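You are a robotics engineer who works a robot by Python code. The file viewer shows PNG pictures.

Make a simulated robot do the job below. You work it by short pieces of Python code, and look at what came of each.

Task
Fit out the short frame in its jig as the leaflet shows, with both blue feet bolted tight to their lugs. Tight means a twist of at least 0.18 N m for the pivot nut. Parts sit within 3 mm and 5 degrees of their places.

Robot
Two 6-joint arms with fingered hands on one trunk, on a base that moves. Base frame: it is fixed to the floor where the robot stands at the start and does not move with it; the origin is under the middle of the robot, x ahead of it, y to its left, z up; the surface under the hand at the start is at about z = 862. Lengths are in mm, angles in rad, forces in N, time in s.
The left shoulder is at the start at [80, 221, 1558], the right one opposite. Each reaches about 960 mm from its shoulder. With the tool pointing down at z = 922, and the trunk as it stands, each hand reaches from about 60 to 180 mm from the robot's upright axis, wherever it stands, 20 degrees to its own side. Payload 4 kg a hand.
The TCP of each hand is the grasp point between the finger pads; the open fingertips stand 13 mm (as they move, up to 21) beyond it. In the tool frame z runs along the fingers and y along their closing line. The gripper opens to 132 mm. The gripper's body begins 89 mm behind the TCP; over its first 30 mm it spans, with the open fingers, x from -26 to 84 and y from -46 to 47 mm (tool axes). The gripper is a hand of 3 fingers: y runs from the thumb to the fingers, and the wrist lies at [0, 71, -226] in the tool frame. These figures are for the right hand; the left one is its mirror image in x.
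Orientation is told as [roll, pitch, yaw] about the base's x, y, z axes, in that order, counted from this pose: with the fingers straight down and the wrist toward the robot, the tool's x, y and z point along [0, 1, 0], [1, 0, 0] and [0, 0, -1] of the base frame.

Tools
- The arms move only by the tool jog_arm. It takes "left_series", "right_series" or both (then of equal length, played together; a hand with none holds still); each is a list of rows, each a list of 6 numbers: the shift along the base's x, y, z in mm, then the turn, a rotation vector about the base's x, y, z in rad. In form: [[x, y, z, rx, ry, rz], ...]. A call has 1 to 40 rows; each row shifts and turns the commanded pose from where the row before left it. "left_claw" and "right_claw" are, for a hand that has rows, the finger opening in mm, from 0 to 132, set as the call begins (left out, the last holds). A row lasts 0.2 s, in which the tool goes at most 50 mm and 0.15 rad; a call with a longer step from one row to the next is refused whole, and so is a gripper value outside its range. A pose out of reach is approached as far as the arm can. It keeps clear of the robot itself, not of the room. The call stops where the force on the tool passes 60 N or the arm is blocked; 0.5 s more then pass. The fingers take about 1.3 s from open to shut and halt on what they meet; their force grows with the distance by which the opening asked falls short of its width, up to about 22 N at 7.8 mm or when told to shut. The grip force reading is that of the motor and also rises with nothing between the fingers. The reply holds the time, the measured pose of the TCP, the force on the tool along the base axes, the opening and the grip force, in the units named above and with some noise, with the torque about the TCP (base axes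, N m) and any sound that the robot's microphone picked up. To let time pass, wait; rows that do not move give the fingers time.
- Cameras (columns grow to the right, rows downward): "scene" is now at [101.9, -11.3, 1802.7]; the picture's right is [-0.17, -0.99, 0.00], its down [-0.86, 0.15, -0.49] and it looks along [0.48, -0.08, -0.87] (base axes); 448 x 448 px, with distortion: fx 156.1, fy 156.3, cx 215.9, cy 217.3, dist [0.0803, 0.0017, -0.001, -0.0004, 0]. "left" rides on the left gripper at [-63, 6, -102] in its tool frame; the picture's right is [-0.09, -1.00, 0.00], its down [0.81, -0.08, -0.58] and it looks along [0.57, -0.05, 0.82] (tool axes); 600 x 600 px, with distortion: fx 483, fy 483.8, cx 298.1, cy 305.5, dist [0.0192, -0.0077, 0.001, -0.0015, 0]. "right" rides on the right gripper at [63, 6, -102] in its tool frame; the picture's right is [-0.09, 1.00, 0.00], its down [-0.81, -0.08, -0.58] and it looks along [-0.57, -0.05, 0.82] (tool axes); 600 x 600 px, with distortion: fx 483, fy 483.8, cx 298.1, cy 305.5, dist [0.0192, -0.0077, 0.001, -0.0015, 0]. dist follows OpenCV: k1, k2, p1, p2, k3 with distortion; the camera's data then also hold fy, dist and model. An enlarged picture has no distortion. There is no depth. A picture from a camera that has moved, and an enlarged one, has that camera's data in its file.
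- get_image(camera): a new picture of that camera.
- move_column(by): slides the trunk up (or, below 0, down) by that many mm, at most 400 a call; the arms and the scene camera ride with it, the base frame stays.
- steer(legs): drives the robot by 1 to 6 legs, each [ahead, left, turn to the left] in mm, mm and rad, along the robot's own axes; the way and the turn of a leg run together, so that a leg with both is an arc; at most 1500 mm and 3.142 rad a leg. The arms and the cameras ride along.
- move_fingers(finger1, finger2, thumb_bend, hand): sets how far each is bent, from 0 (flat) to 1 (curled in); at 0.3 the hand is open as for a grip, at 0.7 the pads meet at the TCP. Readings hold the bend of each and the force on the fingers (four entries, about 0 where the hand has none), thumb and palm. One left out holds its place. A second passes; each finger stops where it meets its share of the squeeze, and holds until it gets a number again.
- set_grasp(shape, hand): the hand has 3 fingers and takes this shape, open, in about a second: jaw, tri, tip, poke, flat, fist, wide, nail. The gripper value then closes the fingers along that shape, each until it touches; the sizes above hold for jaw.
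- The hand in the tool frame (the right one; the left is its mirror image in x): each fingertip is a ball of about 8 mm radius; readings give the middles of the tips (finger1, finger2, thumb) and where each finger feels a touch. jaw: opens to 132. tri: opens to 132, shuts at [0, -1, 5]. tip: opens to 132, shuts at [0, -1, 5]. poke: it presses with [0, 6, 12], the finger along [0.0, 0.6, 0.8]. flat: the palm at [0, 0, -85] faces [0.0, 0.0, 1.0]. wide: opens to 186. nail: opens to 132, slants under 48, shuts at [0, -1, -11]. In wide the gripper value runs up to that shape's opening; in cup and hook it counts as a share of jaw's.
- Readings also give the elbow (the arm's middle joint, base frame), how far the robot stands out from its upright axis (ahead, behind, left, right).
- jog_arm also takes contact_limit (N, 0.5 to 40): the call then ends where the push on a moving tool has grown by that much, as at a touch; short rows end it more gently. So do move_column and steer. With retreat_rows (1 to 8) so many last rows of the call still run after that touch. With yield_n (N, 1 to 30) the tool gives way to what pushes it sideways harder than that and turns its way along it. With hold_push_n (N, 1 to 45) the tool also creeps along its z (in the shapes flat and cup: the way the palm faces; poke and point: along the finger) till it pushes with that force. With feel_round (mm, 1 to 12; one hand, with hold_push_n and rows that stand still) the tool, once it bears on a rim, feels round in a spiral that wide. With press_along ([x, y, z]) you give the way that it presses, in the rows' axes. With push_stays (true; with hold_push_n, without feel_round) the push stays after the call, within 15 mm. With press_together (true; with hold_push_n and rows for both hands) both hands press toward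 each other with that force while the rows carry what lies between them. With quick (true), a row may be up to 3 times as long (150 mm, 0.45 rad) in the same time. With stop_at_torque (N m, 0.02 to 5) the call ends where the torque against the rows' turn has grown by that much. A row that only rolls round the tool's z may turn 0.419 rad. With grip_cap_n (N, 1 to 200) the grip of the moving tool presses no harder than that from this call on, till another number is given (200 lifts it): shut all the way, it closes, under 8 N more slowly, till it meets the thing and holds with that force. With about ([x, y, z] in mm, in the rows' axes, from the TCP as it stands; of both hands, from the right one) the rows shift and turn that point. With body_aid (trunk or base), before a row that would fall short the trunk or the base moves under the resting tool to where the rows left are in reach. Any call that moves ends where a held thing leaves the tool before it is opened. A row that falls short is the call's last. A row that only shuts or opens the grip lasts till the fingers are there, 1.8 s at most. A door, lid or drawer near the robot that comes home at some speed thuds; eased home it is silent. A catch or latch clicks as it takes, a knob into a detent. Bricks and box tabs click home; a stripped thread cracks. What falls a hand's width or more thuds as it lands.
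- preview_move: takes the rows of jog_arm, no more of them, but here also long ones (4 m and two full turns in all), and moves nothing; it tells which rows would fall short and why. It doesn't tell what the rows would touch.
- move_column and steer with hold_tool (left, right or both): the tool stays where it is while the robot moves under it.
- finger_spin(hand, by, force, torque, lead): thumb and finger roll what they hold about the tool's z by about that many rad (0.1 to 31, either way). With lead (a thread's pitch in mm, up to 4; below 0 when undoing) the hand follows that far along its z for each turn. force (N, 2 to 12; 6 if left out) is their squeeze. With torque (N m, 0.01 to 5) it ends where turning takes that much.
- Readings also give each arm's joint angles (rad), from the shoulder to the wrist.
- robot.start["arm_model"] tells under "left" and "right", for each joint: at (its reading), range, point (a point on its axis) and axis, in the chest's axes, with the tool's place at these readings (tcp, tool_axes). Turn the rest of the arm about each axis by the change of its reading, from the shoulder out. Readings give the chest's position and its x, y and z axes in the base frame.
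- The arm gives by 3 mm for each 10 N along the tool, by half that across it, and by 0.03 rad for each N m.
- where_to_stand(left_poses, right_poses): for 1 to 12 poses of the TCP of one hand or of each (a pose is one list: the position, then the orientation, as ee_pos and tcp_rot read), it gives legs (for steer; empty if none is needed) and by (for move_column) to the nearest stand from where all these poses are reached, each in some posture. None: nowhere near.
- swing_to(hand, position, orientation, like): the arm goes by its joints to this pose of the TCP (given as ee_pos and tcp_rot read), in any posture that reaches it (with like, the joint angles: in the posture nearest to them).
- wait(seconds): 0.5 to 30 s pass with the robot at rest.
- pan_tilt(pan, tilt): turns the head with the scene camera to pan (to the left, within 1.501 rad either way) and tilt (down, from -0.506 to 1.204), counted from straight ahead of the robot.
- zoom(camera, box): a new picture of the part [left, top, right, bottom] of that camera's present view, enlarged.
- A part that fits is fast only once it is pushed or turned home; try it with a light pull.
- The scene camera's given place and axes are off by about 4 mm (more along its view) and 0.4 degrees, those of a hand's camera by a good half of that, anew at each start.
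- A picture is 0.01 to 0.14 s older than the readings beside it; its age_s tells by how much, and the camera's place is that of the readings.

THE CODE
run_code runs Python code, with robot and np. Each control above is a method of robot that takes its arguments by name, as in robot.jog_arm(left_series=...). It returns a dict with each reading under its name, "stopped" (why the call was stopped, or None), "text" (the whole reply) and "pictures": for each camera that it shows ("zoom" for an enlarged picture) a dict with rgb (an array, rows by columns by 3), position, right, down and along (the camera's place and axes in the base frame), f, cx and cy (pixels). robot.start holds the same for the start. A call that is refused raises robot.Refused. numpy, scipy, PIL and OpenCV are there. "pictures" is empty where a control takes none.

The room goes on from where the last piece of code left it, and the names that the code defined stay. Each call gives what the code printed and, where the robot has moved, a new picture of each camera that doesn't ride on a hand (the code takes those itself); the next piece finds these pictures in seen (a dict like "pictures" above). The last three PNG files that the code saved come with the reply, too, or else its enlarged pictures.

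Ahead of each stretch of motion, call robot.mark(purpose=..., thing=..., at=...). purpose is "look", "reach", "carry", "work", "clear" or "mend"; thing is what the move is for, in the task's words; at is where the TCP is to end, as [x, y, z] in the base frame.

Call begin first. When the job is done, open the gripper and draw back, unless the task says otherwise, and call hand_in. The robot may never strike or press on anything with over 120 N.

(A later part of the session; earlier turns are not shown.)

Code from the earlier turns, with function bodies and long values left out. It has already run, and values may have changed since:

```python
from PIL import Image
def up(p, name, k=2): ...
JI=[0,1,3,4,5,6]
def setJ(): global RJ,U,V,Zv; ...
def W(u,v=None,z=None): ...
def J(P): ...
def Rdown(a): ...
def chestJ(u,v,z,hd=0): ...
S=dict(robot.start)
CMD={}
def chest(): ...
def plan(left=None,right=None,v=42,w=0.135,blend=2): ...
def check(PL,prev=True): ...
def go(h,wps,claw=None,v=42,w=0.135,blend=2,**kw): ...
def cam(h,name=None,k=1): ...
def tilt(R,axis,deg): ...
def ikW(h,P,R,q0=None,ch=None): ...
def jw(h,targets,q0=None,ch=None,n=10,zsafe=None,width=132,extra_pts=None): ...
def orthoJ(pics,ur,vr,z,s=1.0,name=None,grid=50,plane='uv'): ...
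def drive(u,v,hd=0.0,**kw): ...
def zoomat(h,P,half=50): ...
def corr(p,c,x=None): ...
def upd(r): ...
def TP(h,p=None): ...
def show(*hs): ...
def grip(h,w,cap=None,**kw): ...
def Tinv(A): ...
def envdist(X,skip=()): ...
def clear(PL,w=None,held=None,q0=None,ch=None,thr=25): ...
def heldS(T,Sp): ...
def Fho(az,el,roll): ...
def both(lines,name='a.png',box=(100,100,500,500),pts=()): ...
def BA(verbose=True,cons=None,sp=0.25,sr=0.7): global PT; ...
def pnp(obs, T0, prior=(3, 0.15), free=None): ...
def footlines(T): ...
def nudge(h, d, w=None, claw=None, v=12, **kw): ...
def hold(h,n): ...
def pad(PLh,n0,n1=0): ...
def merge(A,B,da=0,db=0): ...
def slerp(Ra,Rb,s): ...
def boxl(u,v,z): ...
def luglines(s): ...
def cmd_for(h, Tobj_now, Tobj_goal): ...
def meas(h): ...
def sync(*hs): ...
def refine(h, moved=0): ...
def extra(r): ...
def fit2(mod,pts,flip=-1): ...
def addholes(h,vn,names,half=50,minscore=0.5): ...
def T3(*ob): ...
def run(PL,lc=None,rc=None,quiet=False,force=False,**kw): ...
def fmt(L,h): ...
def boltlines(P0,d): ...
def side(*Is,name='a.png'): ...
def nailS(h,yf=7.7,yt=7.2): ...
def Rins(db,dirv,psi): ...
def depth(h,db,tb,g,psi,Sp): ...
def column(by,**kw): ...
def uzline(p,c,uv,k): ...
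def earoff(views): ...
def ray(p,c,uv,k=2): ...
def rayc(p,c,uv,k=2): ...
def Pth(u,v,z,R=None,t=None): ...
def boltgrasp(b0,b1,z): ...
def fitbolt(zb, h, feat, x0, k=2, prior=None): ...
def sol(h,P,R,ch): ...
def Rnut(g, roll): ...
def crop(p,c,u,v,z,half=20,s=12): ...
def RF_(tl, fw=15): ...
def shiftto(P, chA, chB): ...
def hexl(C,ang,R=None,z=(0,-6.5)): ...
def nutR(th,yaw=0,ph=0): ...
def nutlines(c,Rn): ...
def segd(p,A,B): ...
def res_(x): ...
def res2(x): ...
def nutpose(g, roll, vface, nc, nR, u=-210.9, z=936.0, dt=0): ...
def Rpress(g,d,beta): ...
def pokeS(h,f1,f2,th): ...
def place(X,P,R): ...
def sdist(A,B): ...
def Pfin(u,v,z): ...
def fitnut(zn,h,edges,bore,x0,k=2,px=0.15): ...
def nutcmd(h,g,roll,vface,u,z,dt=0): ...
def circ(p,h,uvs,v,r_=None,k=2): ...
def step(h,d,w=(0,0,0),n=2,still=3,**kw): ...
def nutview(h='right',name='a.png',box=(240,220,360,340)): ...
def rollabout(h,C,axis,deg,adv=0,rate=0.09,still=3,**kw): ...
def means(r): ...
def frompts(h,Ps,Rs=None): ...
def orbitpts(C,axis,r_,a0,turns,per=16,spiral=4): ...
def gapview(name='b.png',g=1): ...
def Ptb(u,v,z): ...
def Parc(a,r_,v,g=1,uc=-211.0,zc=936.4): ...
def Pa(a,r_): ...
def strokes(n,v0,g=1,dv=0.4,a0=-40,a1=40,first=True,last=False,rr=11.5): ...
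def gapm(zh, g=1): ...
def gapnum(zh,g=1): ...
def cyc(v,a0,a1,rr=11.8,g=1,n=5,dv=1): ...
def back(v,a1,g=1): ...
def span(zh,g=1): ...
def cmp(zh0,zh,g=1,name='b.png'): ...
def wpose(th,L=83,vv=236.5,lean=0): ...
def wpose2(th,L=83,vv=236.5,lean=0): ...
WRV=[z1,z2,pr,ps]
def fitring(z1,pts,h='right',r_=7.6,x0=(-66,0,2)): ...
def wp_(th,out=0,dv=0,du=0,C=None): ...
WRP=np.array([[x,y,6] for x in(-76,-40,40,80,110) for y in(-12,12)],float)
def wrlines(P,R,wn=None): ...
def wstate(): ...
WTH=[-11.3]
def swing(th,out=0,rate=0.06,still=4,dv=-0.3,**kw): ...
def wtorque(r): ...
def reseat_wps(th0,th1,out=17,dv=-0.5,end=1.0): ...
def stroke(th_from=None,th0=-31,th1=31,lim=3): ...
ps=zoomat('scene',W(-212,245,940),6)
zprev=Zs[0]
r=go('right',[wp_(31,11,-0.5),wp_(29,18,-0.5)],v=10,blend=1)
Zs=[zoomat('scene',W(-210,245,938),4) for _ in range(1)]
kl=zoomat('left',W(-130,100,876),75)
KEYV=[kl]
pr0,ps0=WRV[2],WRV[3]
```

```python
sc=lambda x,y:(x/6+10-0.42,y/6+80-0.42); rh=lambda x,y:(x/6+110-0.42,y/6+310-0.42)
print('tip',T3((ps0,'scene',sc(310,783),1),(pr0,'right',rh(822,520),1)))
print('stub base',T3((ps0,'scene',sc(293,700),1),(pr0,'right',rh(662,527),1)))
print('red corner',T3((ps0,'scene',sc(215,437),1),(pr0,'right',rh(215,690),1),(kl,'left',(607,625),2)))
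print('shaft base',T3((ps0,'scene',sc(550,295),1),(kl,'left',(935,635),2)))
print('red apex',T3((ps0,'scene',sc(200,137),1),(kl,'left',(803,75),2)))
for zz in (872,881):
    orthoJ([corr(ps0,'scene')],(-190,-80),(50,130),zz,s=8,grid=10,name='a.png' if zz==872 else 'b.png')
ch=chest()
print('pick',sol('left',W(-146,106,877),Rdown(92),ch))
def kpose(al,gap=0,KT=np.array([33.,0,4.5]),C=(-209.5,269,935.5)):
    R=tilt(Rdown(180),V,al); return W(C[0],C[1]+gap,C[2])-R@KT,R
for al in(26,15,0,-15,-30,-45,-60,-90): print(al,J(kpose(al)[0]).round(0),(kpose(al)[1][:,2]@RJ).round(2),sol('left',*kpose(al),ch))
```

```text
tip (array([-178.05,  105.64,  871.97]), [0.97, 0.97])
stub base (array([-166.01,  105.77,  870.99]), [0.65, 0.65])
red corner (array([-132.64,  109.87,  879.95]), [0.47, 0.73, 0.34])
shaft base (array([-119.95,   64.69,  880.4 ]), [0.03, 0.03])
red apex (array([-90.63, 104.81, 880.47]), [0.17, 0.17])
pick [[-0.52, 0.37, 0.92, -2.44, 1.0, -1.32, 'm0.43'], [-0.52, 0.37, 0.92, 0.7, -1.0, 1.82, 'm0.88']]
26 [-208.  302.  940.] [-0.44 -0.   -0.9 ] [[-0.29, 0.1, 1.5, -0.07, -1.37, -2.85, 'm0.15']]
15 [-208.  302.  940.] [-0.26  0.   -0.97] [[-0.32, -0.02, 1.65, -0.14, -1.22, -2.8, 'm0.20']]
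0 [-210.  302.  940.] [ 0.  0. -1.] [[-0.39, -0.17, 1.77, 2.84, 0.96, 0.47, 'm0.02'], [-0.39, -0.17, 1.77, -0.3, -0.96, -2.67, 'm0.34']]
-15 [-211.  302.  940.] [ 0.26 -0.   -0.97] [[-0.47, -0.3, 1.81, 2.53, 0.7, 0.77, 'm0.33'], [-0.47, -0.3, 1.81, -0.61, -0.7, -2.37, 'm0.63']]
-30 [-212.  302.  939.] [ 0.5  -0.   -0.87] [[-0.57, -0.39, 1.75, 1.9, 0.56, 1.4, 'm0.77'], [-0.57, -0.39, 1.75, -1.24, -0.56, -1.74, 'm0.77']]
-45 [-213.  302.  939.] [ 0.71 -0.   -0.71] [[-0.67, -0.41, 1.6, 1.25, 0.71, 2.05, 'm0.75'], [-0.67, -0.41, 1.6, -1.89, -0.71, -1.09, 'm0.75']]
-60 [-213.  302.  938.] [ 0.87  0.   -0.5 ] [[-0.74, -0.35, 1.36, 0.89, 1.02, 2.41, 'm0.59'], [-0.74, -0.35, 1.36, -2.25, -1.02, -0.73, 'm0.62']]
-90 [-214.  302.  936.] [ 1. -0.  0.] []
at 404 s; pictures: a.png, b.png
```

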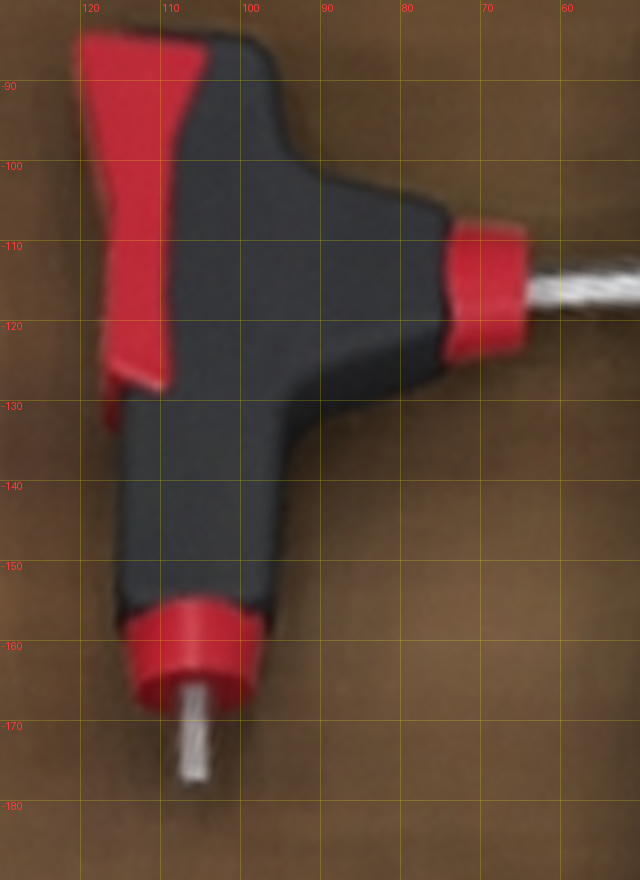

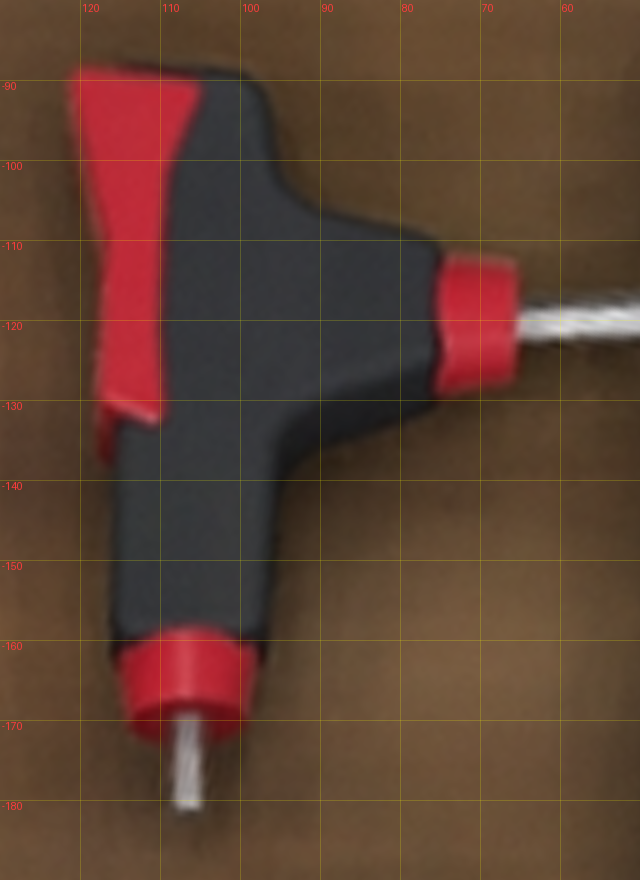

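```python
PlA,RlA=CMD['left']
Pl1=PlA+RJ@np.array([0,45,55.])
Pst,Rst=wp_(-31,30,-225)
PL1=plan(left=[(PlA+RJ@np.array([0,14,4.]),RlA),(Pl1,RlA)],v=25,blend=1)
PR1=plan(right=[wp_(27,24,-12),wp_(10,30,-90),(Pst,Rst)],v=42,blend=1.5)
PLa=merge(PL1,PR1); check(PLa); clear(PLa,w={'right':14},held={'right':np.c_[WRP,np.full(len(WRP),4)]})
Rk=Rdown(91); Pk=W(-145,105.7,876.5)
ql1,_=ikW('left',Pl1,RlA,np.array(S['left_joint angles']))
print(ql1[JI],sol('left',Pk+Zv*70,Rk,chest()))
sv=dict(CMD); CMD['left']=(Pl1,RlA); CMD['right']=(Pst,Rst)
qr1,_=ikW('right',Pst,Rst,np.array([0.3,-0.2,0,1.3,-0.9,1.4,-1.2])); print(qr1[JI])
wl=jw('left',[(Pk+Zv*70,Rk,[-0.52,0.3,1.1,-2.44,1.1,-1.32])],q0=ql1,n=24,zsafe=1000,width=60)
PLb=plan(left=wl,v=45,w=0.145,blend=2); print(len(PLb['left'][0]))
clear(PLb,w={'left':60,'right':14},held={'right':np.c_[WRP,np.full(len(WRP),4)]},q0={'left':ql1,'right':qr1})
q_=ql1
for i in range(0,len(PLb['left'][1])):
    q_,e=ikW('left',PLb['left'][1][i],PLb['left'][2][i],q_)
    if i%3==0: print(i,J(PLb['left'][1][i]).round(0),(PLb['left'][2][i][:,2]@RJ).round(2),q_[JI].round(2))
CMD.update(sv)
```

```text
left 10 rows; end q [ 0.22 -0.29  1.75  1.53 -1.3   1.25] min margin 0.71@3 max err 0.000 dq 0.07
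right 10 rows; end q [ 0.73 -0.06  1.15 -1.31  1.81 -0.85] min margin 0.20@9 max err 0.000 dq 0.17
every row is in reach
left fingertips at the last pose, as now bent (base frame): [[628.0, 192.0, 966.0], [620.0, 153.0, 990.0], [623.0, 160.0, 1016.0]]
right fingertips at the last pose, as now bent (base frame): [[600.0, -164.0, 1024.0], [588.0, -166.0, 1044.0], [616.0, -162.0, 1048.0]]
left near: {'boxL': (11, 0), 'lugL': (0, 0), 'footL': (16, 0), 'earL': (-4, 0), 'restL': (23, 0)}
right near: {'legL': (11, 0), 'legR': (14, 10), 'boxL': (1, 0), 'lugL': (7, 0), 'pinsR': (18, 8), 'footR': (5, 10), 'footL': (12, 0), 'stopsR': (4, 10), 'earL': (2, 0)}
arm-arm min -3 at row 0 of 10
[ 0.22 -0.29  1.75  1.53 -1.3   1.25] [[-0.52, 0.31, 1.22, -2.51, 1.2, -1.17, 'm0.35'], [-0.52, 0.31, 1.22, 0.63, -1.2, 1.97, 'm0.80']]
[ 0.73 -0.06  1.15 -1.31  1.81 -0.85]
50
left near: {}
arm-arm min 72 at row 50 of 50
0 [-198.  302. 1019.] [ 0.47 -0.57 -0.68] [ 0.22 -0.29  1.75  1.53 -1.3   1.25]
3 [-145.  334. 1021.] [ 0.59 -0.37 -0.72] [ 0.19 -0.23  1.77  1.36 -1.19  1.15]
6 [ -90.  382. 1017.] [ 0.72 -0.06 -0.69] [ 0.14 -0.17  1.75  1.08 -1.03  0.98]
9 [ -58.  424. 1011.] [ 0.81  0.19 -0.55] [ 0.09 -0.15  1.69  0.8  -0.85  0.81]
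12 [ -34.  447. 1025.] [ 0.89  0.33 -0.32] [ 0.03 -0.13  1.64  0.53 -0.68  0.65]
15 [ -12.  446. 1056.] [ 0.95  0.31 -0.06] [-0.01 -0.1   1.58  0.27 -0.52  0.5 ]
18 [  11.  419. 1106.] [0.96 0.17 0.2 ] [-0.06 -0.07  1.55  0.02 -0.37  0.35]
21 [  24.  370. 1151.] [ 0.92 -0.06  0.39] [-0.1  -0.03  1.52 -0.23 -0.21  0.21]
24 [  23.  305. 1182.] [ 0.81 -0.35  0.48] [-0.15  0.    1.48 -0.49 -0.06  0.09]
27 [  10.  235. 1194.] [ 0.64 -0.62  0.45] [-0.19  0.04  1.45 -0.67  0.08 -0.11]
30 [ -15.  166. 1186.] [ 0.45 -0.84  0.31] [-0.23  0.08  1.42 -0.92  0.23 -0.23]
33 [ -45.  108. 1160.] [ 0.25 -0.97  0.08] [-0.27  0.11  1.39 -1.17  0.38 -0.37]
36 [ -79.   67. 1120.] [ 0.07 -0.98 -0.2 ] [-0.32  0.15  1.36 -1.41  0.53 -0.52]
39 [-109.   45. 1071.] [-0.06 -0.87 -0.48] [-0.36  0.19  1.33 -1.66  0.68 -0.66]
42 [-132.   45. 1022.] [-0.13 -0.67 -0.73] [-0.41  0.22  1.29 -1.91  0.83 -0.81]
45 [-141.   61.  986.] [-0.11 -0.4  -0.91] [-0.46  0.27  1.27 -2.16  0.99 -0.96]
48 [-143.   92.  957.] [-0.03 -0.1  -0.99] [-0.51  0.3   1.23 -2.42  1.15 -1.11]
at 404 s; pictures: scene
```

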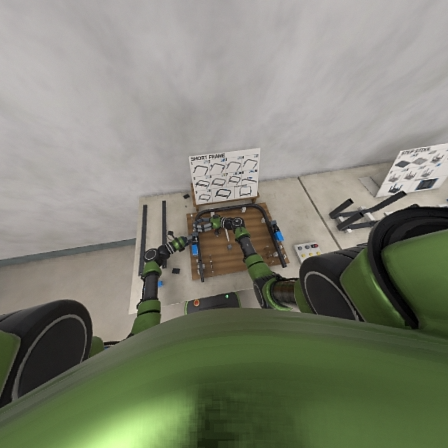

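```python
for bv,cz in((100,1569),(40,1569),(0,1569),(-30,1569),(0,1500)):
    c2=chestJ(-650,bv,cz,0); print('base v',bv,cz)
    print('  pick',[s for s in sol('left',Pk,Rk,c2) if s[4]<0])
    for al in(26,18): print('  hold',al,sol('left',*kpose(al),c2))
    for th in(-31,0,31): print('  wrench',th,[s for s in sol('right',*wp_(th),c2) if abs(s[3])<2.6])
    print('  wrench back',sol('right',W(-211,13,882),Rdown(180),c2))
```

```text
base v 100 1569
  pick [[-0.32, 0.24, 1.1, 0.71, -1.18, 1.69, 'm0.83']]
  hold 26 []
  hold 18 []
  wrench -31 [[-0.45, -0.08, 1.1, -0.56, 1.0, -1.5, 'm1.01'], [-0.45, -0.08, 1.1, 2.58, -1.0, 1.64, 'm0.28']]
  wrench 0 [[-0.4, -0.07, 1.26, -0.96, 0.59, -0.7, 'm1.09'], [-0.4, -0.07, 1.26, 2.18, -0.59, 2.44, 'm0.56']]
  wrench 31 [[-0.33, 0.06, 1.19, -1.71, 0.58, 0.37, 'm1.15'], [-0.33, 0.06, 1.19, 1.43, -0.58, -2.77, 'm0.23']]
  wrench back [[-0.43, -0.13, 1.56, 2.77, 0.82, 0.6, 'm0.10'], [-0.43, -0.13, 1.56, -0.37, -0.82, -2.54, 'm0.46']]
base v 40 1569
  pick [[-0.19, 0.19, 1.17, 0.72, -1.28, 1.6, 'm0.73']]
  hold 26 []
  hold 18 []
  wrench -31 [[-0.62, 0.01, 1.01, -0.38, 0.94, -1.66, 'm0.97']]
  wrench 0 [[-0.56, 0.01, 1.18, -0.73, 0.49, -0.91, 'm1.14'], [-0.56, 0.01, 1.18, 2.42, -0.49, 2.24, 'm0.45']]
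  wrench 31 [[-0.48, 0.13, 1.1, -1.67, 0.44, 0.37, 'm1.07'], [-0.48, 0.13, 1.1, 1.48, -0.44, -2.77, 'm0.23']]
  wrench back [[-0.58, -0.05, 1.48, 2.66, 0.88, 0.79, 'm0.20'], [-0.58, -0.05, 1.48, -0.48, -0.88, -2.35, 'm0.65']]
base v 0 1569
  pick [[-0.1, 0.17, 1.19, 0.71, -1.34, 1.53, 'm0.67']]
  hold 26 [[0.2, 0.08, 1.53, 0.05, -1.37, 2.94, 'm0.06']]
  hold 18 [[0.22, -0.01, 1.64, 0.08, -1.25, 2.91, 'm0.09']]
  wrench -31 [[-0.72, 0.09, 0.91, -0.27, 0.93, -1.76, 'm0.88']]
  wrench 0 [[-0.65, 0.08, 1.1, -0.54, 0.45, -1.07, 'm1.07']]
  wrench 31 [[-0.56, 0.2, 1.02, -1.6, 0.36, 0.33, 'm0.99'], [-0.56, 0.2, 1.02, 1.54, -0.36, -2.81, 'm0.19']]
  wrench back [[-0.67, 0.01, 1.41, 2.61, 0.92, 0.89, 'm0.25'], [-0.67, 0.01, 1.41, -0.53, -0.92, -2.25, 'm0.75']]
base v -30 1569
  pick [[-0.03, 0.17, 1.2, 0.71, -1.39, 1.48, 'm0.62']]
  hold 26 [[0.27, 0.1, 1.5, 0.07, -1.37, 2.87, 'm0.13']]
  hold 18 [[0.29, 0.01, 1.61, 0.11, -1.26, 2.84, 'm0.17']]
  wrench -31 [[-0.78, 0.15, 0.82, -0.19, 0.94, -1.83, 'm0.79']]
  wrench 0 [[-0.71, 0.13, 1.03, -0.4, 0.43, -1.21, 'm0.99']]
  wrench 31 [[-0.62, 0.25, 0.94, -1.52, 0.31, 0.26, 'm0.91'], [-0.62, 0.25, 0.94, 1.63, -0.31, -2.88, 'm0.12']]
  wrench back [[-0.73, 0.06, 1.35, 2.58, 0.94, 0.96, 'm0.28'], [-0.73, 0.06, 1.35, -0.56, -0.94, -2.18, 'm0.82']]
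base v 0 1500
  pick [[-0.1, 0.13, 1.45, 0.69, -1.51, 1.67, 'm0.50']]
  hold 26 [[0.2, 0.08, 1.72, 0.05, -1.57, 2.95, 'm0.05']]
  hold 18 [[0.22, -0.0, 1.83, 0.08, -1.45, 2.93, 'm0.07']]
  wrench -31 [[-0.72, -0.04, 1.29, -0.34, 0.69, -1.66, 'm1.11']]
  wrench 0 [[-0.65, -0.0, 1.41, -0.96, 0.27, -0.62, 'm1.15'], [-0.65, -0.0, 1.41, 2.18, -0.27, 2.52, 'm0.49']]
  wrench 31 [[-0.56, 0.12, 1.33, -2.14, 0.44, 0.92, 'm0.72'], [-0.56, 0.12, 1.33, 1.0, -0.44, -2.22, 'm0.78']]
  wrench back [[-0.67, -0.02, 1.65, 2.68, 1.1, 0.77, 'm0.19'], [-0.67, -0.02, 1.65, -0.47, -1.1, -2.37, 'm0.63']]
at 404 s; pictures: none, as the robot has not moved
```

```python
robot.mark(purpose='reach',thing='hex key',at=Pk.tolist())
Pl1=PlA+RJ@np.array([15,50,85.])
PL1=plan(left=[(PlA+RJ@np.array([0,14,4.]),RlA),(Pl1,slerp(RlA,Rk,0.4))],v=25,blend=1)
PR1=plan(right=[wp_(26,26,-10),wp_(0,45,-25)],v=25,w=0.1,blend=1)
PLa=merge(PL1,PR1); check(PLa,prev=False); clear(PLa,w={'right':14},held={'right':np.c_[WRP,np.full(len(WRP),4)]})
r=run(PLa)
print([J(TP('left')[0]+TP('left')[1]@np.array(t)).round(0) for t in S['left_fingertips']])
r=drive(-650,-30)
r=upd(robot.set_grasp(shape='jaw',hand='left'))
pl=cam('left','a.png')
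```

```text
left 7 rows; end q [ 0.11 -0.17  1.91  1.13 -1.43  1.63] min margin 0.57@5 max err 0.000 dq 0.14
right 7 rows; end q [ 0.01 -0.22  1.55 -1.38  0.9  -0.31] min margin 0.93@6 max err 0.000 dq 0.12
left near: {'boxL': (11, 0), 'lugL': (0, 0), 'footL': (16, 0), 'earL': (-4, 0), 'restL': (23, 0)}
right near: {'legL': (11, 0), 'boxL': (1, 0), 'lugL': (7, 0), 'footL': (12, 0), 'earL': (2, 0)}
arm-arm min -3 at row 0 of 7
left J [-182.2   306.52 1048.86] err [ 0.39 -0.58 -0.51] rot err [-0.11 -0.   -0.  ] F [ 1.03  0.63 -0.5 ] T [-0.03  0.02 -0.02] w 44.8 g 0.0 [0.0, 0.0, 0.0, 0.0, 0.0, 0.1] q [ 0.12 -0.17  1.92  1.13 -1.44  1.63]
right J [-222.54  203.23 1077.07] err [-0.8  -0.07 -0.2 ] rot err [ 0.25  0.05 -0.12] F [ 0.2   0.57 -0.1 ] T [-0.01 -0.01  0.01] w 11.1 g 11.6 [5.2, 5.0, 0.1, 0.0, 9.6, 0.0] q [ 0.   -0.23  1.56 -1.37  0.9  -0.31]
 t 405.6 stopped: None
[array([-181.,  373., 1013.]), array([-197.,  330., 1028.]), array([-189.,  331., 1054.])]
base J [-652.19  -25.72] hd -0.03053436472367629
left J [-182.85   75.46 1048.9 ] err [-0.42  0.35  0.35] rot err [-0.06 -0.03  0.07] F [ 0.42  0.64 -0.3 ] T [-0.   -0.01  0.  ] w 44.8 g 0.0 [0.1, 0.0, 0.0, 0.0, 0.1, 0.0] q [ 0.12 -0.17  1.92  1.13 -1.44  1.63]
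right J [-223.52  -27.3  1077.58] err [-0.31  0.45 -0.46] rot err [-0.02 -0.03  0.03] F [-0.31 -0.05 -0.3 ] T [ 0.02  0.02 -0.01] w 11.1 g 12.0 [5.0, 5.1, 0.1, 0.0, 9.6, 0.0] q [ 0.   -0.23  1.56 -1.37  0.9  -0.31]
 t 408.0 stopped: None
at 409 s; pictures: scene, a.png
```

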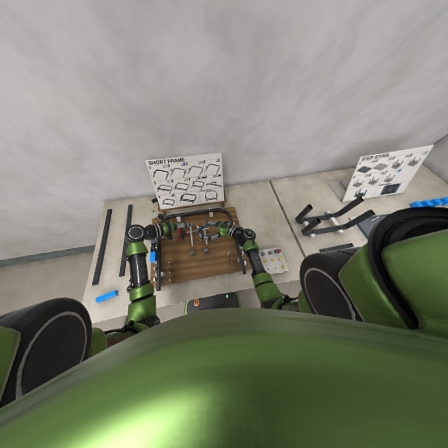

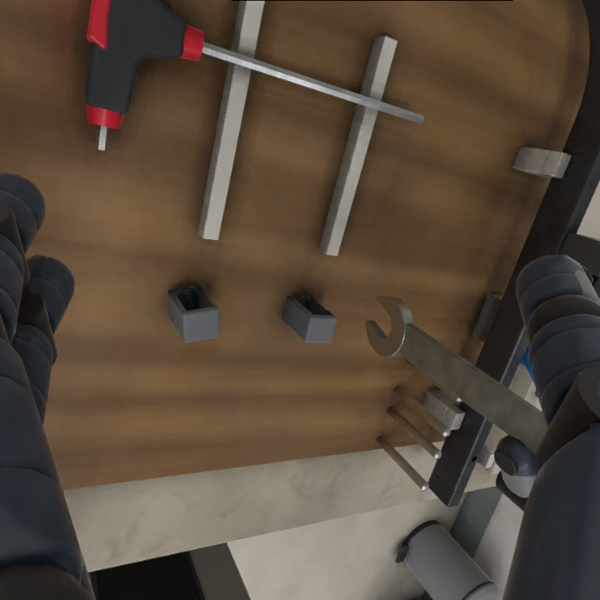

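```python
Rk=Rdown(90.5); Pk=W(-144.5,105.7,876.3)
PL=plan(left=[(Pk+Zv*45,Rk)],v=32,w=0.12,blend=2); check(PL,prev=False); clear(PL,w={'left':60,'right':14},held={'right':np.c_[WRP,np.full(len(WRP),4)]})
r=run(PL,lc=34)
pl=cam('left','a.png'); kz=zoomat('left',W(-145,105,875),130); KEYV+=[pl,kz]
orthoJ([corr(kz,'left')],(-190,-100),(70,135),879.5,s=10,grid=10,name='b.png')
ps=zoomat('scene',W(-140,100,875),10); up(ps,'c.png',2)
```

```text
left 7 rows; end q [-0.03  0.14  1.37  0.7  -1.5   1.57] min margin 0.50@4 max err 0.000 dq 0.12
left near: {'tools': (4, 7)}
arm-arm min 48 at row 0 of 7
left J [-145.83  107.52  921.96] err [-1.33  1.82  0.66] rot err [-0.13 -0.26 -0.15] F [ 0.01  0.61 -0.6 ] T [ 0.01 -0.02 -0.03] w 34.2 g 0.0 [0.1, 0.0, 0.0, 0.1, 0.1, 0.0] q [-0.03  0.12  1.41  0.7  -1.51  1.57]
 t 410.9 stopped: None
at 411 s; pictures: scene, a.png, b.png, c.png
```

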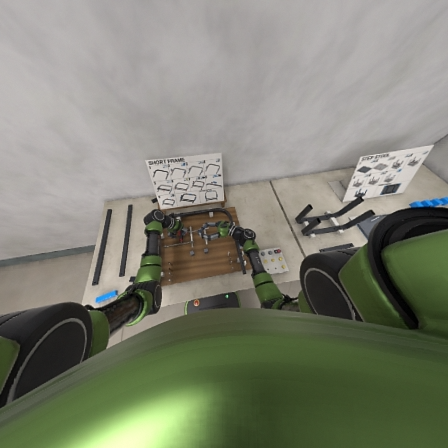

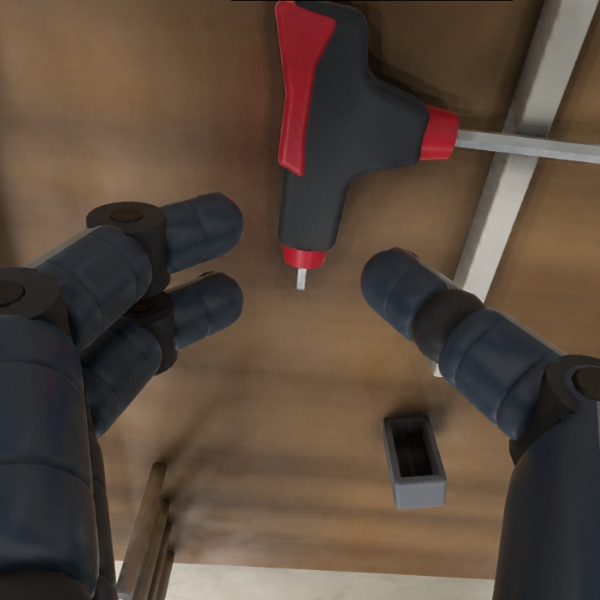

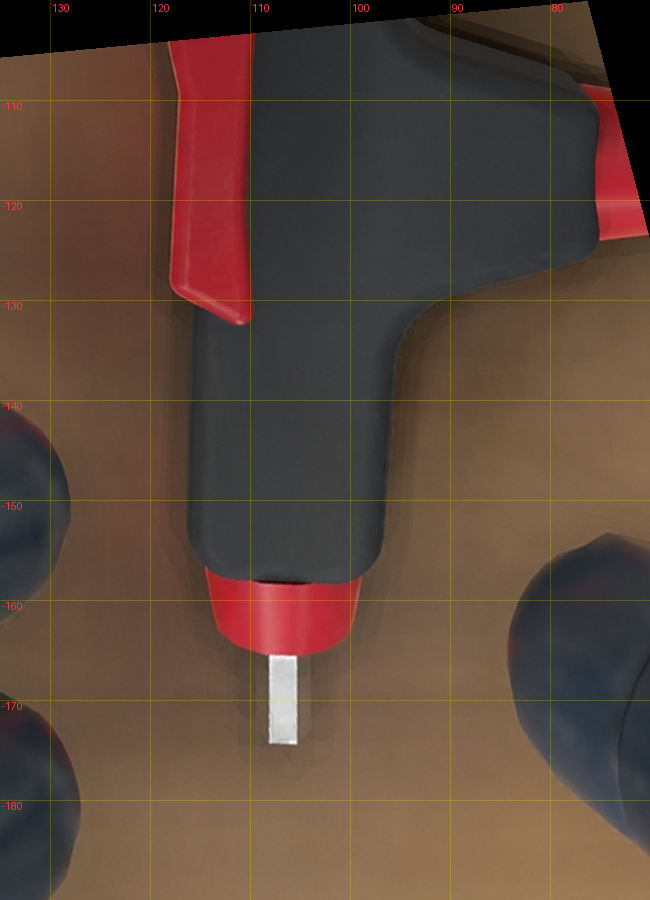

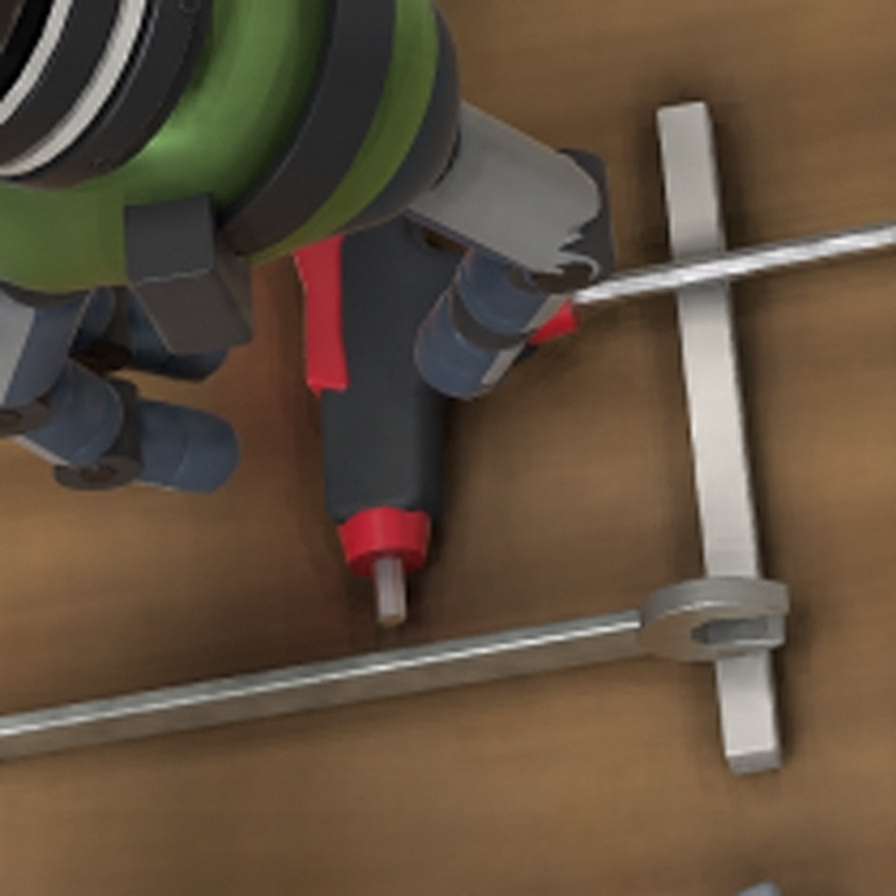

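```python
show(); print(S['right_touch'],S['right_fingertips']); print(S['text'])
ps=zoomat('scene',W(-200,50,900),36); up(ps,'a.png',2)
side(cam('left'),cam('right'),name='b.png')
```

```text
left J [-145.83  107.52  921.96] err [-0.52  0.29  0.07] rot err [-0.06 -0.09 -0.07] F [ 0.01  0.61 -0.6 ] T [ 0.01 -0.02 -0.03] w 34.2 g 0.0 [0.1, 0.0, 0.0, 0.1, 0.1, 0.0] q [-0.03  0.12  1.41  0.7  -1.51  1.57]
right J [-224.57  -26.21 1076.8 ] err [-1.36  1.54 -1.24] rot err [-0.19 -0.09  0.  ] F [ 1.24  0.7  -0.5 ] T [-0.01 -0.04  0.01] w 8.6 g 11.6 [0.1, 0.1, 0.1, 0.0, 0.1, 0.1] q [ 0.   -0.23  1.56 -1.37  0.9  -0.31]
 t 410.9 stopped: None
[[11.8, 7.0, 4.8], [-12.1, 7.2, 5.0], [-0.1, -7.4, 6.2]] [[11.7, 8.1, 2.8], [-11.8, 7.7, 3.1], [-0.2, -7.9, 1.9]]
time_s: 410.9
left_ee_pos: [721.7, -41.3, 922.2]
left_tcp_rot: [-0.003, 0.001, 1.753]
left_contact_force: [-0.1, 0.6, -0.6]
left_torque: [0.01, -0.02, -0.03]
left_width: 34.2
left_finger_force: 0.0
left_shape: jaw
left_bend: [0.6, 0.6, 0.6]
left_finger forces: [0.1, 0.0, 0.0, 0.1, 0.1, 0.0]
left_fingertips: [[-11.9, 24.9, 4.7], [13.1, 25.1, 5.6], [0.1, -23.9, 3.0]]
left_joint angles: [-0.028, 0.12, 0.0, 1.407, 0.702, -1.51, 1.567]
left_elbow: [368.2, -22.5, 1203.7]
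right_ee_pos: [668.4, -187.1, 1078.3]
right_tcp_rot: [-1.574, -0.001, -2.973]
right_contact_force: [1.1, 0.9, -0.5]
right_torque: [0.0, -0.04, 0.01]
right_width: 8.6
right_finger_force: 11.6
right_shape: jaw
right_bend: [0.71, 0.7, 0.68]
right_finger forces: [0.1, 0.1, 0.1, 0.0, 0.1, 0.1]
right_fingertips: [[11.7, 8.1, 2.8], [-11.8, 7.7, 3.1], [-0.2, -7.9, 1.9]]
right_joint angles: [0.003, -0.23, 0.0, 1.562, -1.37, 0.897, -0.309]
right_elbow: [314.0, -474.6, 1195.6]
left joints allow a turn about the tool's z of: [1.047, -1.222]
trunk travel left (down, up): [-822.0, 18.0]
robot x, y, heading: [245.7, -260.7, 0.174]
stands out: [594.0, 290.0, 295.0, 293.0]
chest position: [248.5, -264.5, 1569.2]
chest axes: [[0.9851, 0.172, -0.0015], [-0.172, 0.9851, 0.0], [0.0015, 0.0003, 1.0]]
head pan, tilt: [-0.171, 1.061]
at 411 s; pictures: a.png, b.png
```

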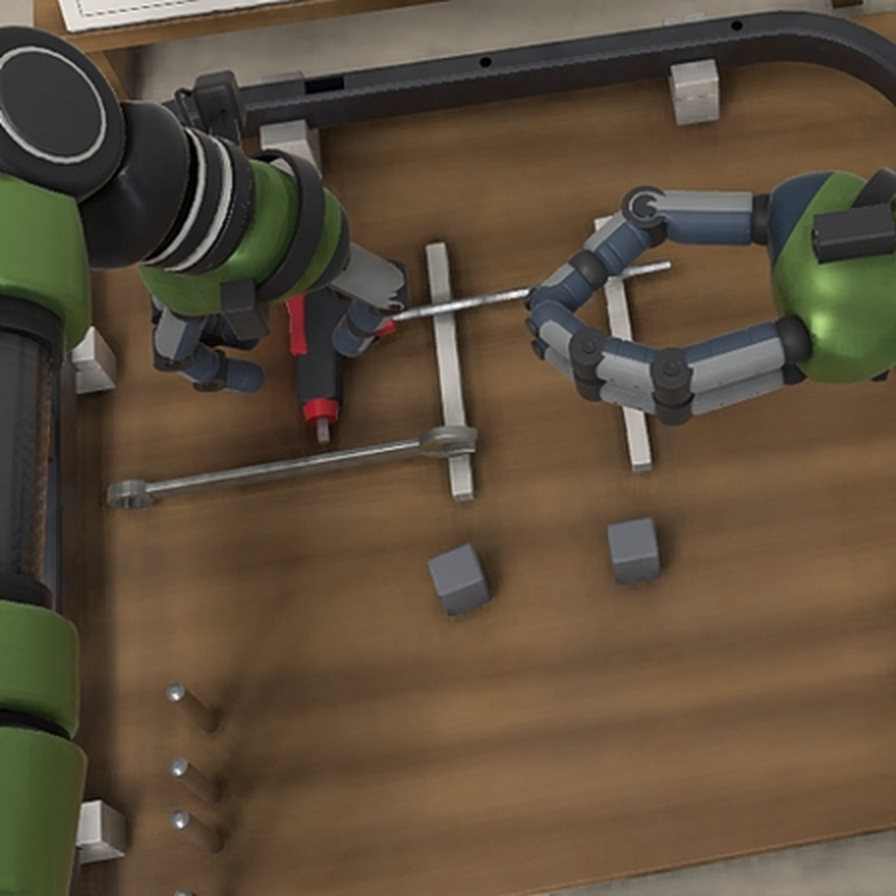

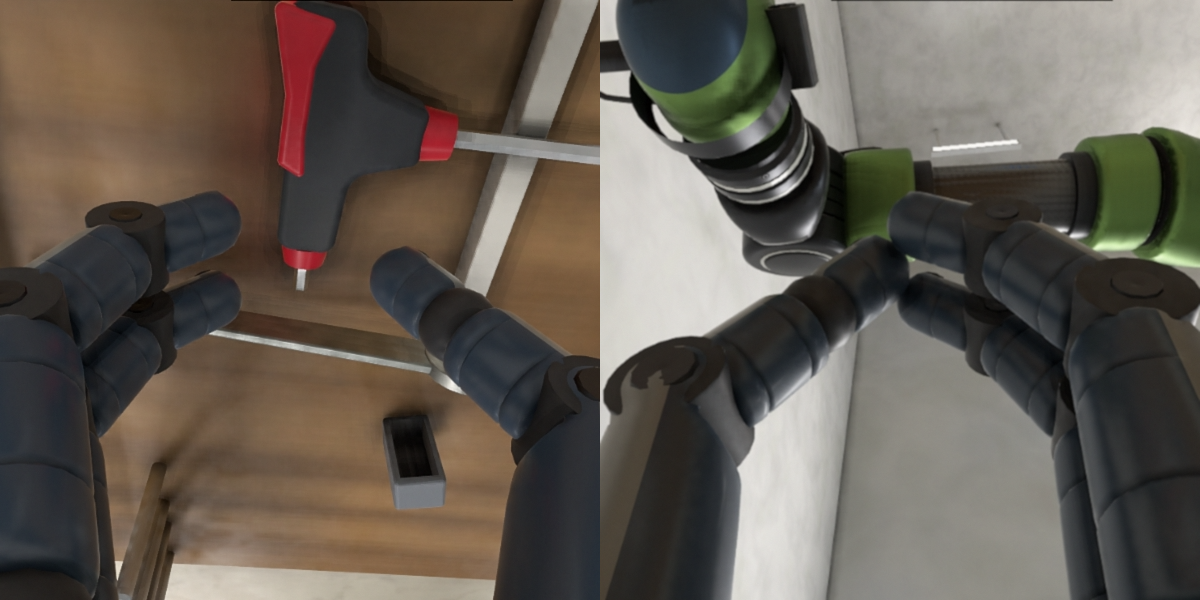

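```python
s1=zoomat('scene',W(-200,45,885),5); up(s1,'a.png',2)
s2=zoomat('scene',W(-200,120,880),19); up(s2,'b.png',2)
l1=zoomat('left',W(-200,60,880),120); up(l1,'c.png',1.5 and 1)
print(S['time_s'])
```

```text
410.9
at 411 s; pictures: a.png, b.png, c.png
```

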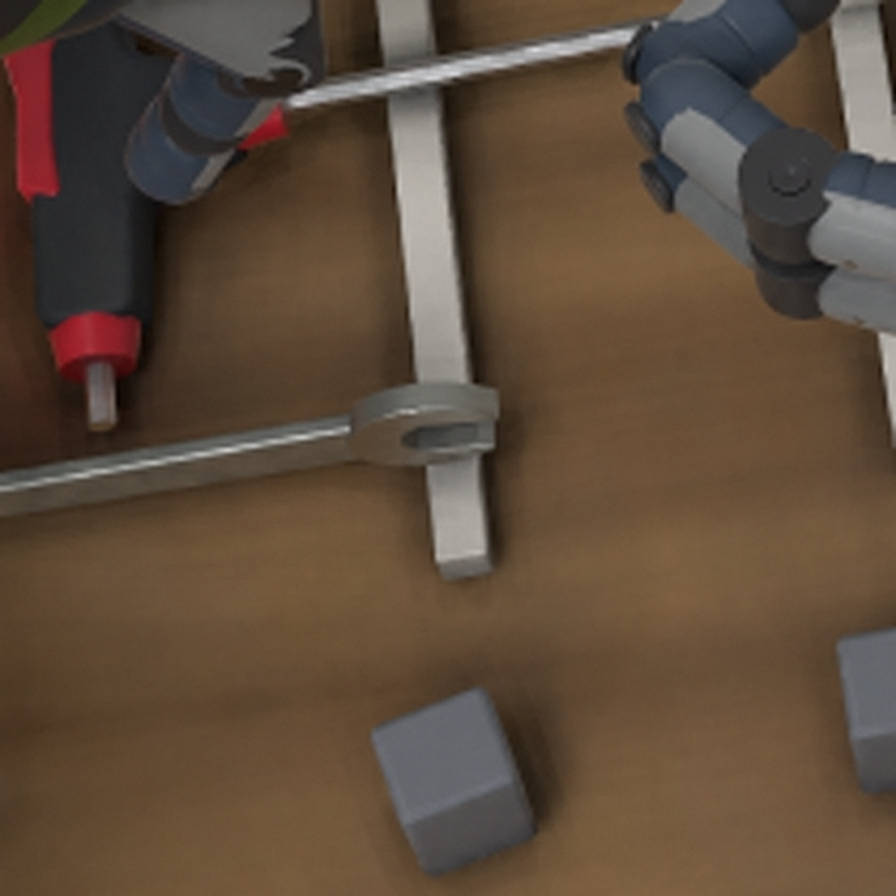

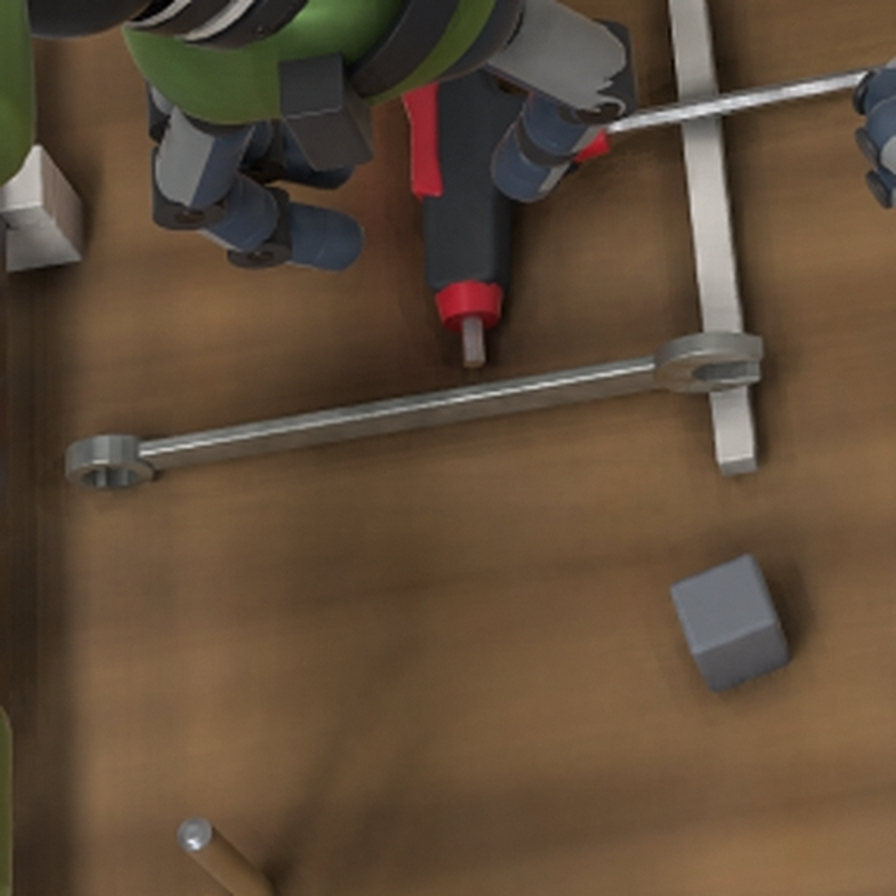

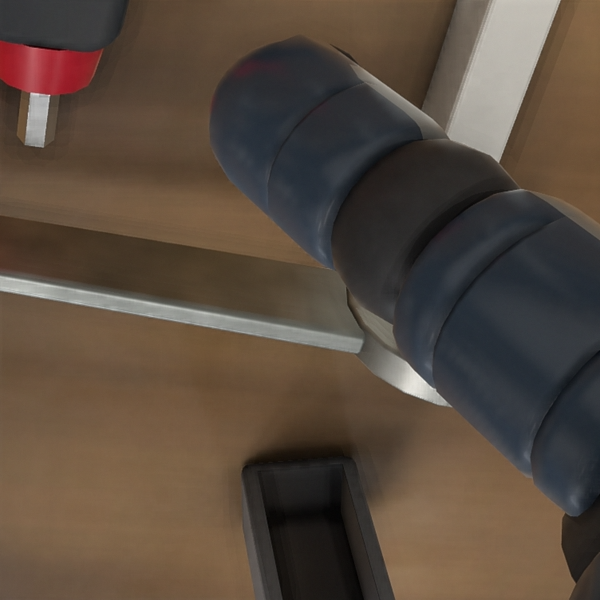

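```python
Rk=Rdown(90.5); Pk=W(-140.8,106.3,876.8)
r=go('left',[(Pk+Zv*18,Rk),(Pk,Rk)],v=14,blend=1)
r=grip('left',0,cap=17); KPICK=TP('left'); print(S['left_touch'])
pl=cam('left','a.png')
```

```text
left J [-145.63  107.67  922.24] err [-0.23 -0.15 -0.13] rot err [-0.   -0.06 -0.02] F [0.23 0.16 0.  ] T [0.02 0.01 0.  ] w 33.8 g 0.0 [0.0, 0.0, 0.2, 0.1, 0.0, 0.0] q [-0.03  0.12  1.41  0.7  -1.51  1.57]
 t 412.2 stopped: stopped in row 1 (right hand): the held thing left the tool; the commanded pose is now the measured one
   > stopped in row 1 (right hand): the held thing left the tool; the commanded pose is now the measured one
left J [-145.65  107.57  922.25] err [-0.25 -0.25 -0.12] rot err [-0.01 -0.05 -0.03] F [ 0.36  0.34 -0.4 ] T [-0.01 -0.01  0.01] w 0.0 g 17.3 [0.0, 0.0, 0.0, 0.1, 0.0, 0.0] q [-0.03  0.12  1.41  0.7  -1.51  1.57]
 t 414.0 stopped: None
   > left_mean force: [0.09, -0.1, -0.04]
   > right_mean force: [0.21, -0.08, 0.06]
   tips [[-12.1, 1.8, 2.8], [12.1, 1.8, 4.0], [0.3, -2.7, 1.3]]
[None, [14.2, 33.3, 8.2], None]
at 414 s; pictures: scene, a.png
```

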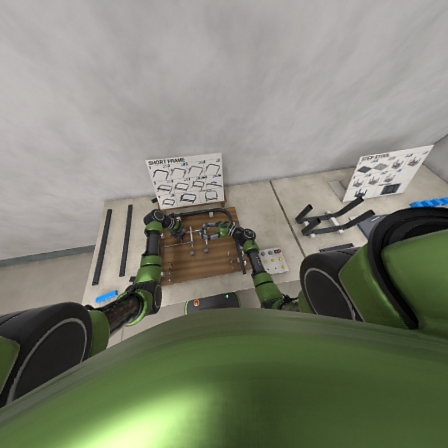

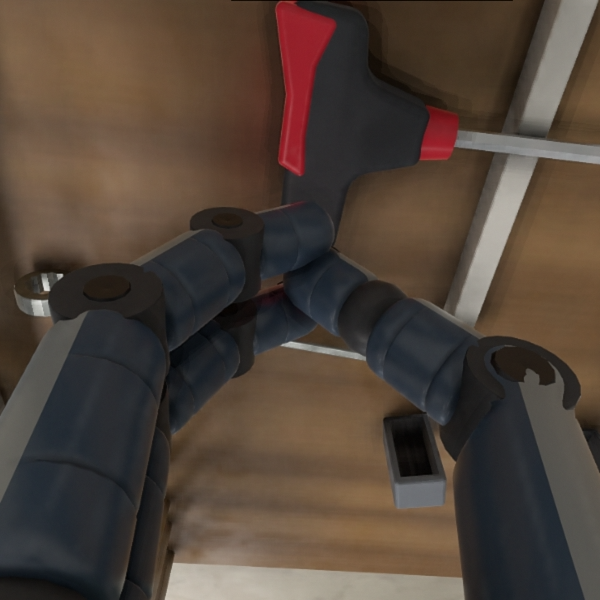

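```python
r=go('left',[(Pk+Zv*22,Rk),(Pk,Rk)],claw=34,v=9,blend=1)
assert not r['stopped']
r=grip('left',0,cap=17); KPICK=TP('left'); print(S['left_touch'])
pl=cam('left','a.png')
```

```text
left J [-140.2   105.35  876.9 ] err [ 0.6  -0.95  0.1 ] rot err [-0.22 -0.23 -0.06] F [-0.2   0.03  0.2 ] T [0.04 0.   0.  ] w 33.6 g 0.1 [0.1, 0.6, 0.1, 0.0, 0.1, 0.0] q [-0.03  0.16  1.22  0.71 -1.4   1.47]
 t 417.8 stopped: None
left J [-140.34  105.13  876.49] err [ 0.   -0.4  -0.31] rot err [-0.05 -0.1  -0.02] F [-0.03  0.41 -0.8 ] T [ 0.   -0.05  0.02] w 19.1 g 17.0 [7.9, 7.8, 0.0, 0.0, 15.3, 0.0] q [-0.03  0.16  1.21  0.71 -1.4   1.47]
 t 419.1 stopped: None
   > left_mean force: [0.02, 0.35, 0.98]
   > right_mean force: [0.04, 0.22, 0.03]
   tips [[-12.0, 17.2, 4.9], [12.1, 17.8, 5.2], [0.1, -17.1, 2.8]]
[[-11.1, 12.6, 4.7], [11.7, 12.0, 4.0], [0.0, -11.1, 4.3]]
at 419 s; pictures: scene, a.png
```

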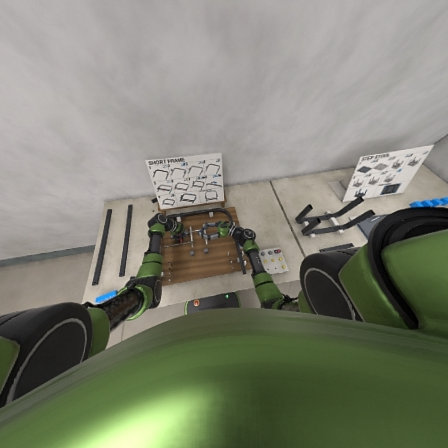

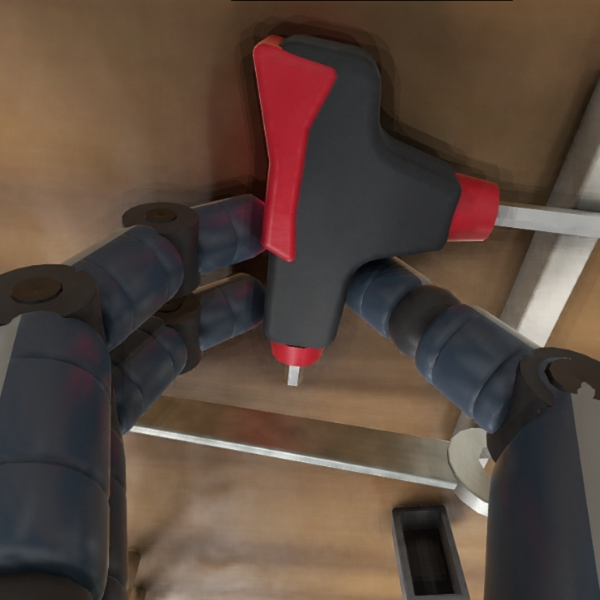

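```python
KT=np.array([37.7,0.8,5.0])
KEYP=np.array([[-22-8*s,-40-150*s,3,4] for s in np.linspace(0,1,11)]+[[x,0,5,13] for x in(-45,-25,0,15)]+[[34,0,5,3],[-21,-25,5,12]],float)
CH_=np.array([-209.5,269.0,935.5])
def kp_(al,gap=0,du=0,dz=0):
    R=tilt(Rdown(180),V,al); return W(CH_[0]+du,CH_[1]+gap,CH_[2]+dz)-R@KT,R
robot.mark(purpose='carry',thing='hex key',at=kp_(20,0)[0].tolist())
Pc,Rc=CMD['left']; Pe,Re=kp_(18,14)
wps=[(Pc+Zv*25,Rc),(Pc+Zv*85+RJ@np.array([-10,25,0.]),Rdown(100)),(W(-195,235,1010),Rdown(150)),(Pe+Zv*55+V*5,tilt(Rdown(178),V,10)),(Pe,Re)]
PL=plan(left=wps,v=28,w=0.11,blend=2); check(PL); clear(PL,w={'left':20,'right':8},held={'left':KEYP})
print([J(PL['left'][1][i]+PL['left'][2][i]@KEYP[10,:3]).round(0) for i in range(0,len(PL['left'][1]),2)])
```

```text
left 20 rows; end q [ 0.34  0.02  1.6   0.13 -1.26  2.79] min margin 0.22@19 max err 0.000 dq 0.12
every row is in reach
left fingertips at the last pose, as now bent (base frame): [[604.0, 166.0, 940.0], [608.0, 143.0, 940.0], [639.0, 160.0, 931.0]]
left near: {'table': (7, 0), 'board': (-3, 0), 'boxL': (19, 9), 'lugL': (21, 20), 'tools': (-13, 0), 'earL': (18, 20)}
arm-arm min 105 at row 3 of 20
[array([-109.,  -84.,  874.]), array([-106.,  -80.,  902.]), array([-89., -54., 950.]), array([-64., -13., 969.]), array([-41.,  38., 981.]), array([-25.,  95., 994.]), array([ -16.,  159., 1003.]), array([-11., 233., 989.]), array([-15., 310., 969.]), array([-23., 350., 919.]), array([-27., 351., 878.])]
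at 419 s; pictures: scene
```

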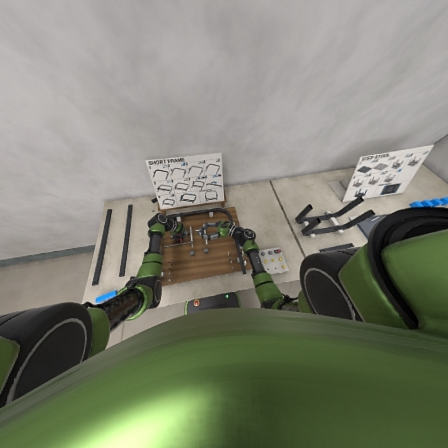

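```python
r=run(PL); print(S['left_touch'])
pl=cam('left','a.png'); kz=zoomat('left',W(-209.5,277,935.5),50); up(kz,'b.png',2)
ps=zoomat('scene',W(-205,285,935),10); up(ps,'c.png',2)
```

```text
left J [-206.99  321.47  938.84] err [ 0.21  0.77 -1.17] rot err [-0.02  0.26 -0.03] F [ 0.35  0.85 -0.6 ] T [-0.01  0.03 -0.02] w 18.6 g 17.1 [7.9, 7.5, 0.0, 0.0, 15.5, 0.1] q [ 0.34  0.02  1.61  0.13 -1.27  2.78]
 t 425.7 stopped: None
[[-11.1, 11.1, 5.6], [12.4, 11.7, 5.0], [-0.6, -10.8, 3.6]]
at 427 s; pictures: scene, a.png, b.png, c.png
```

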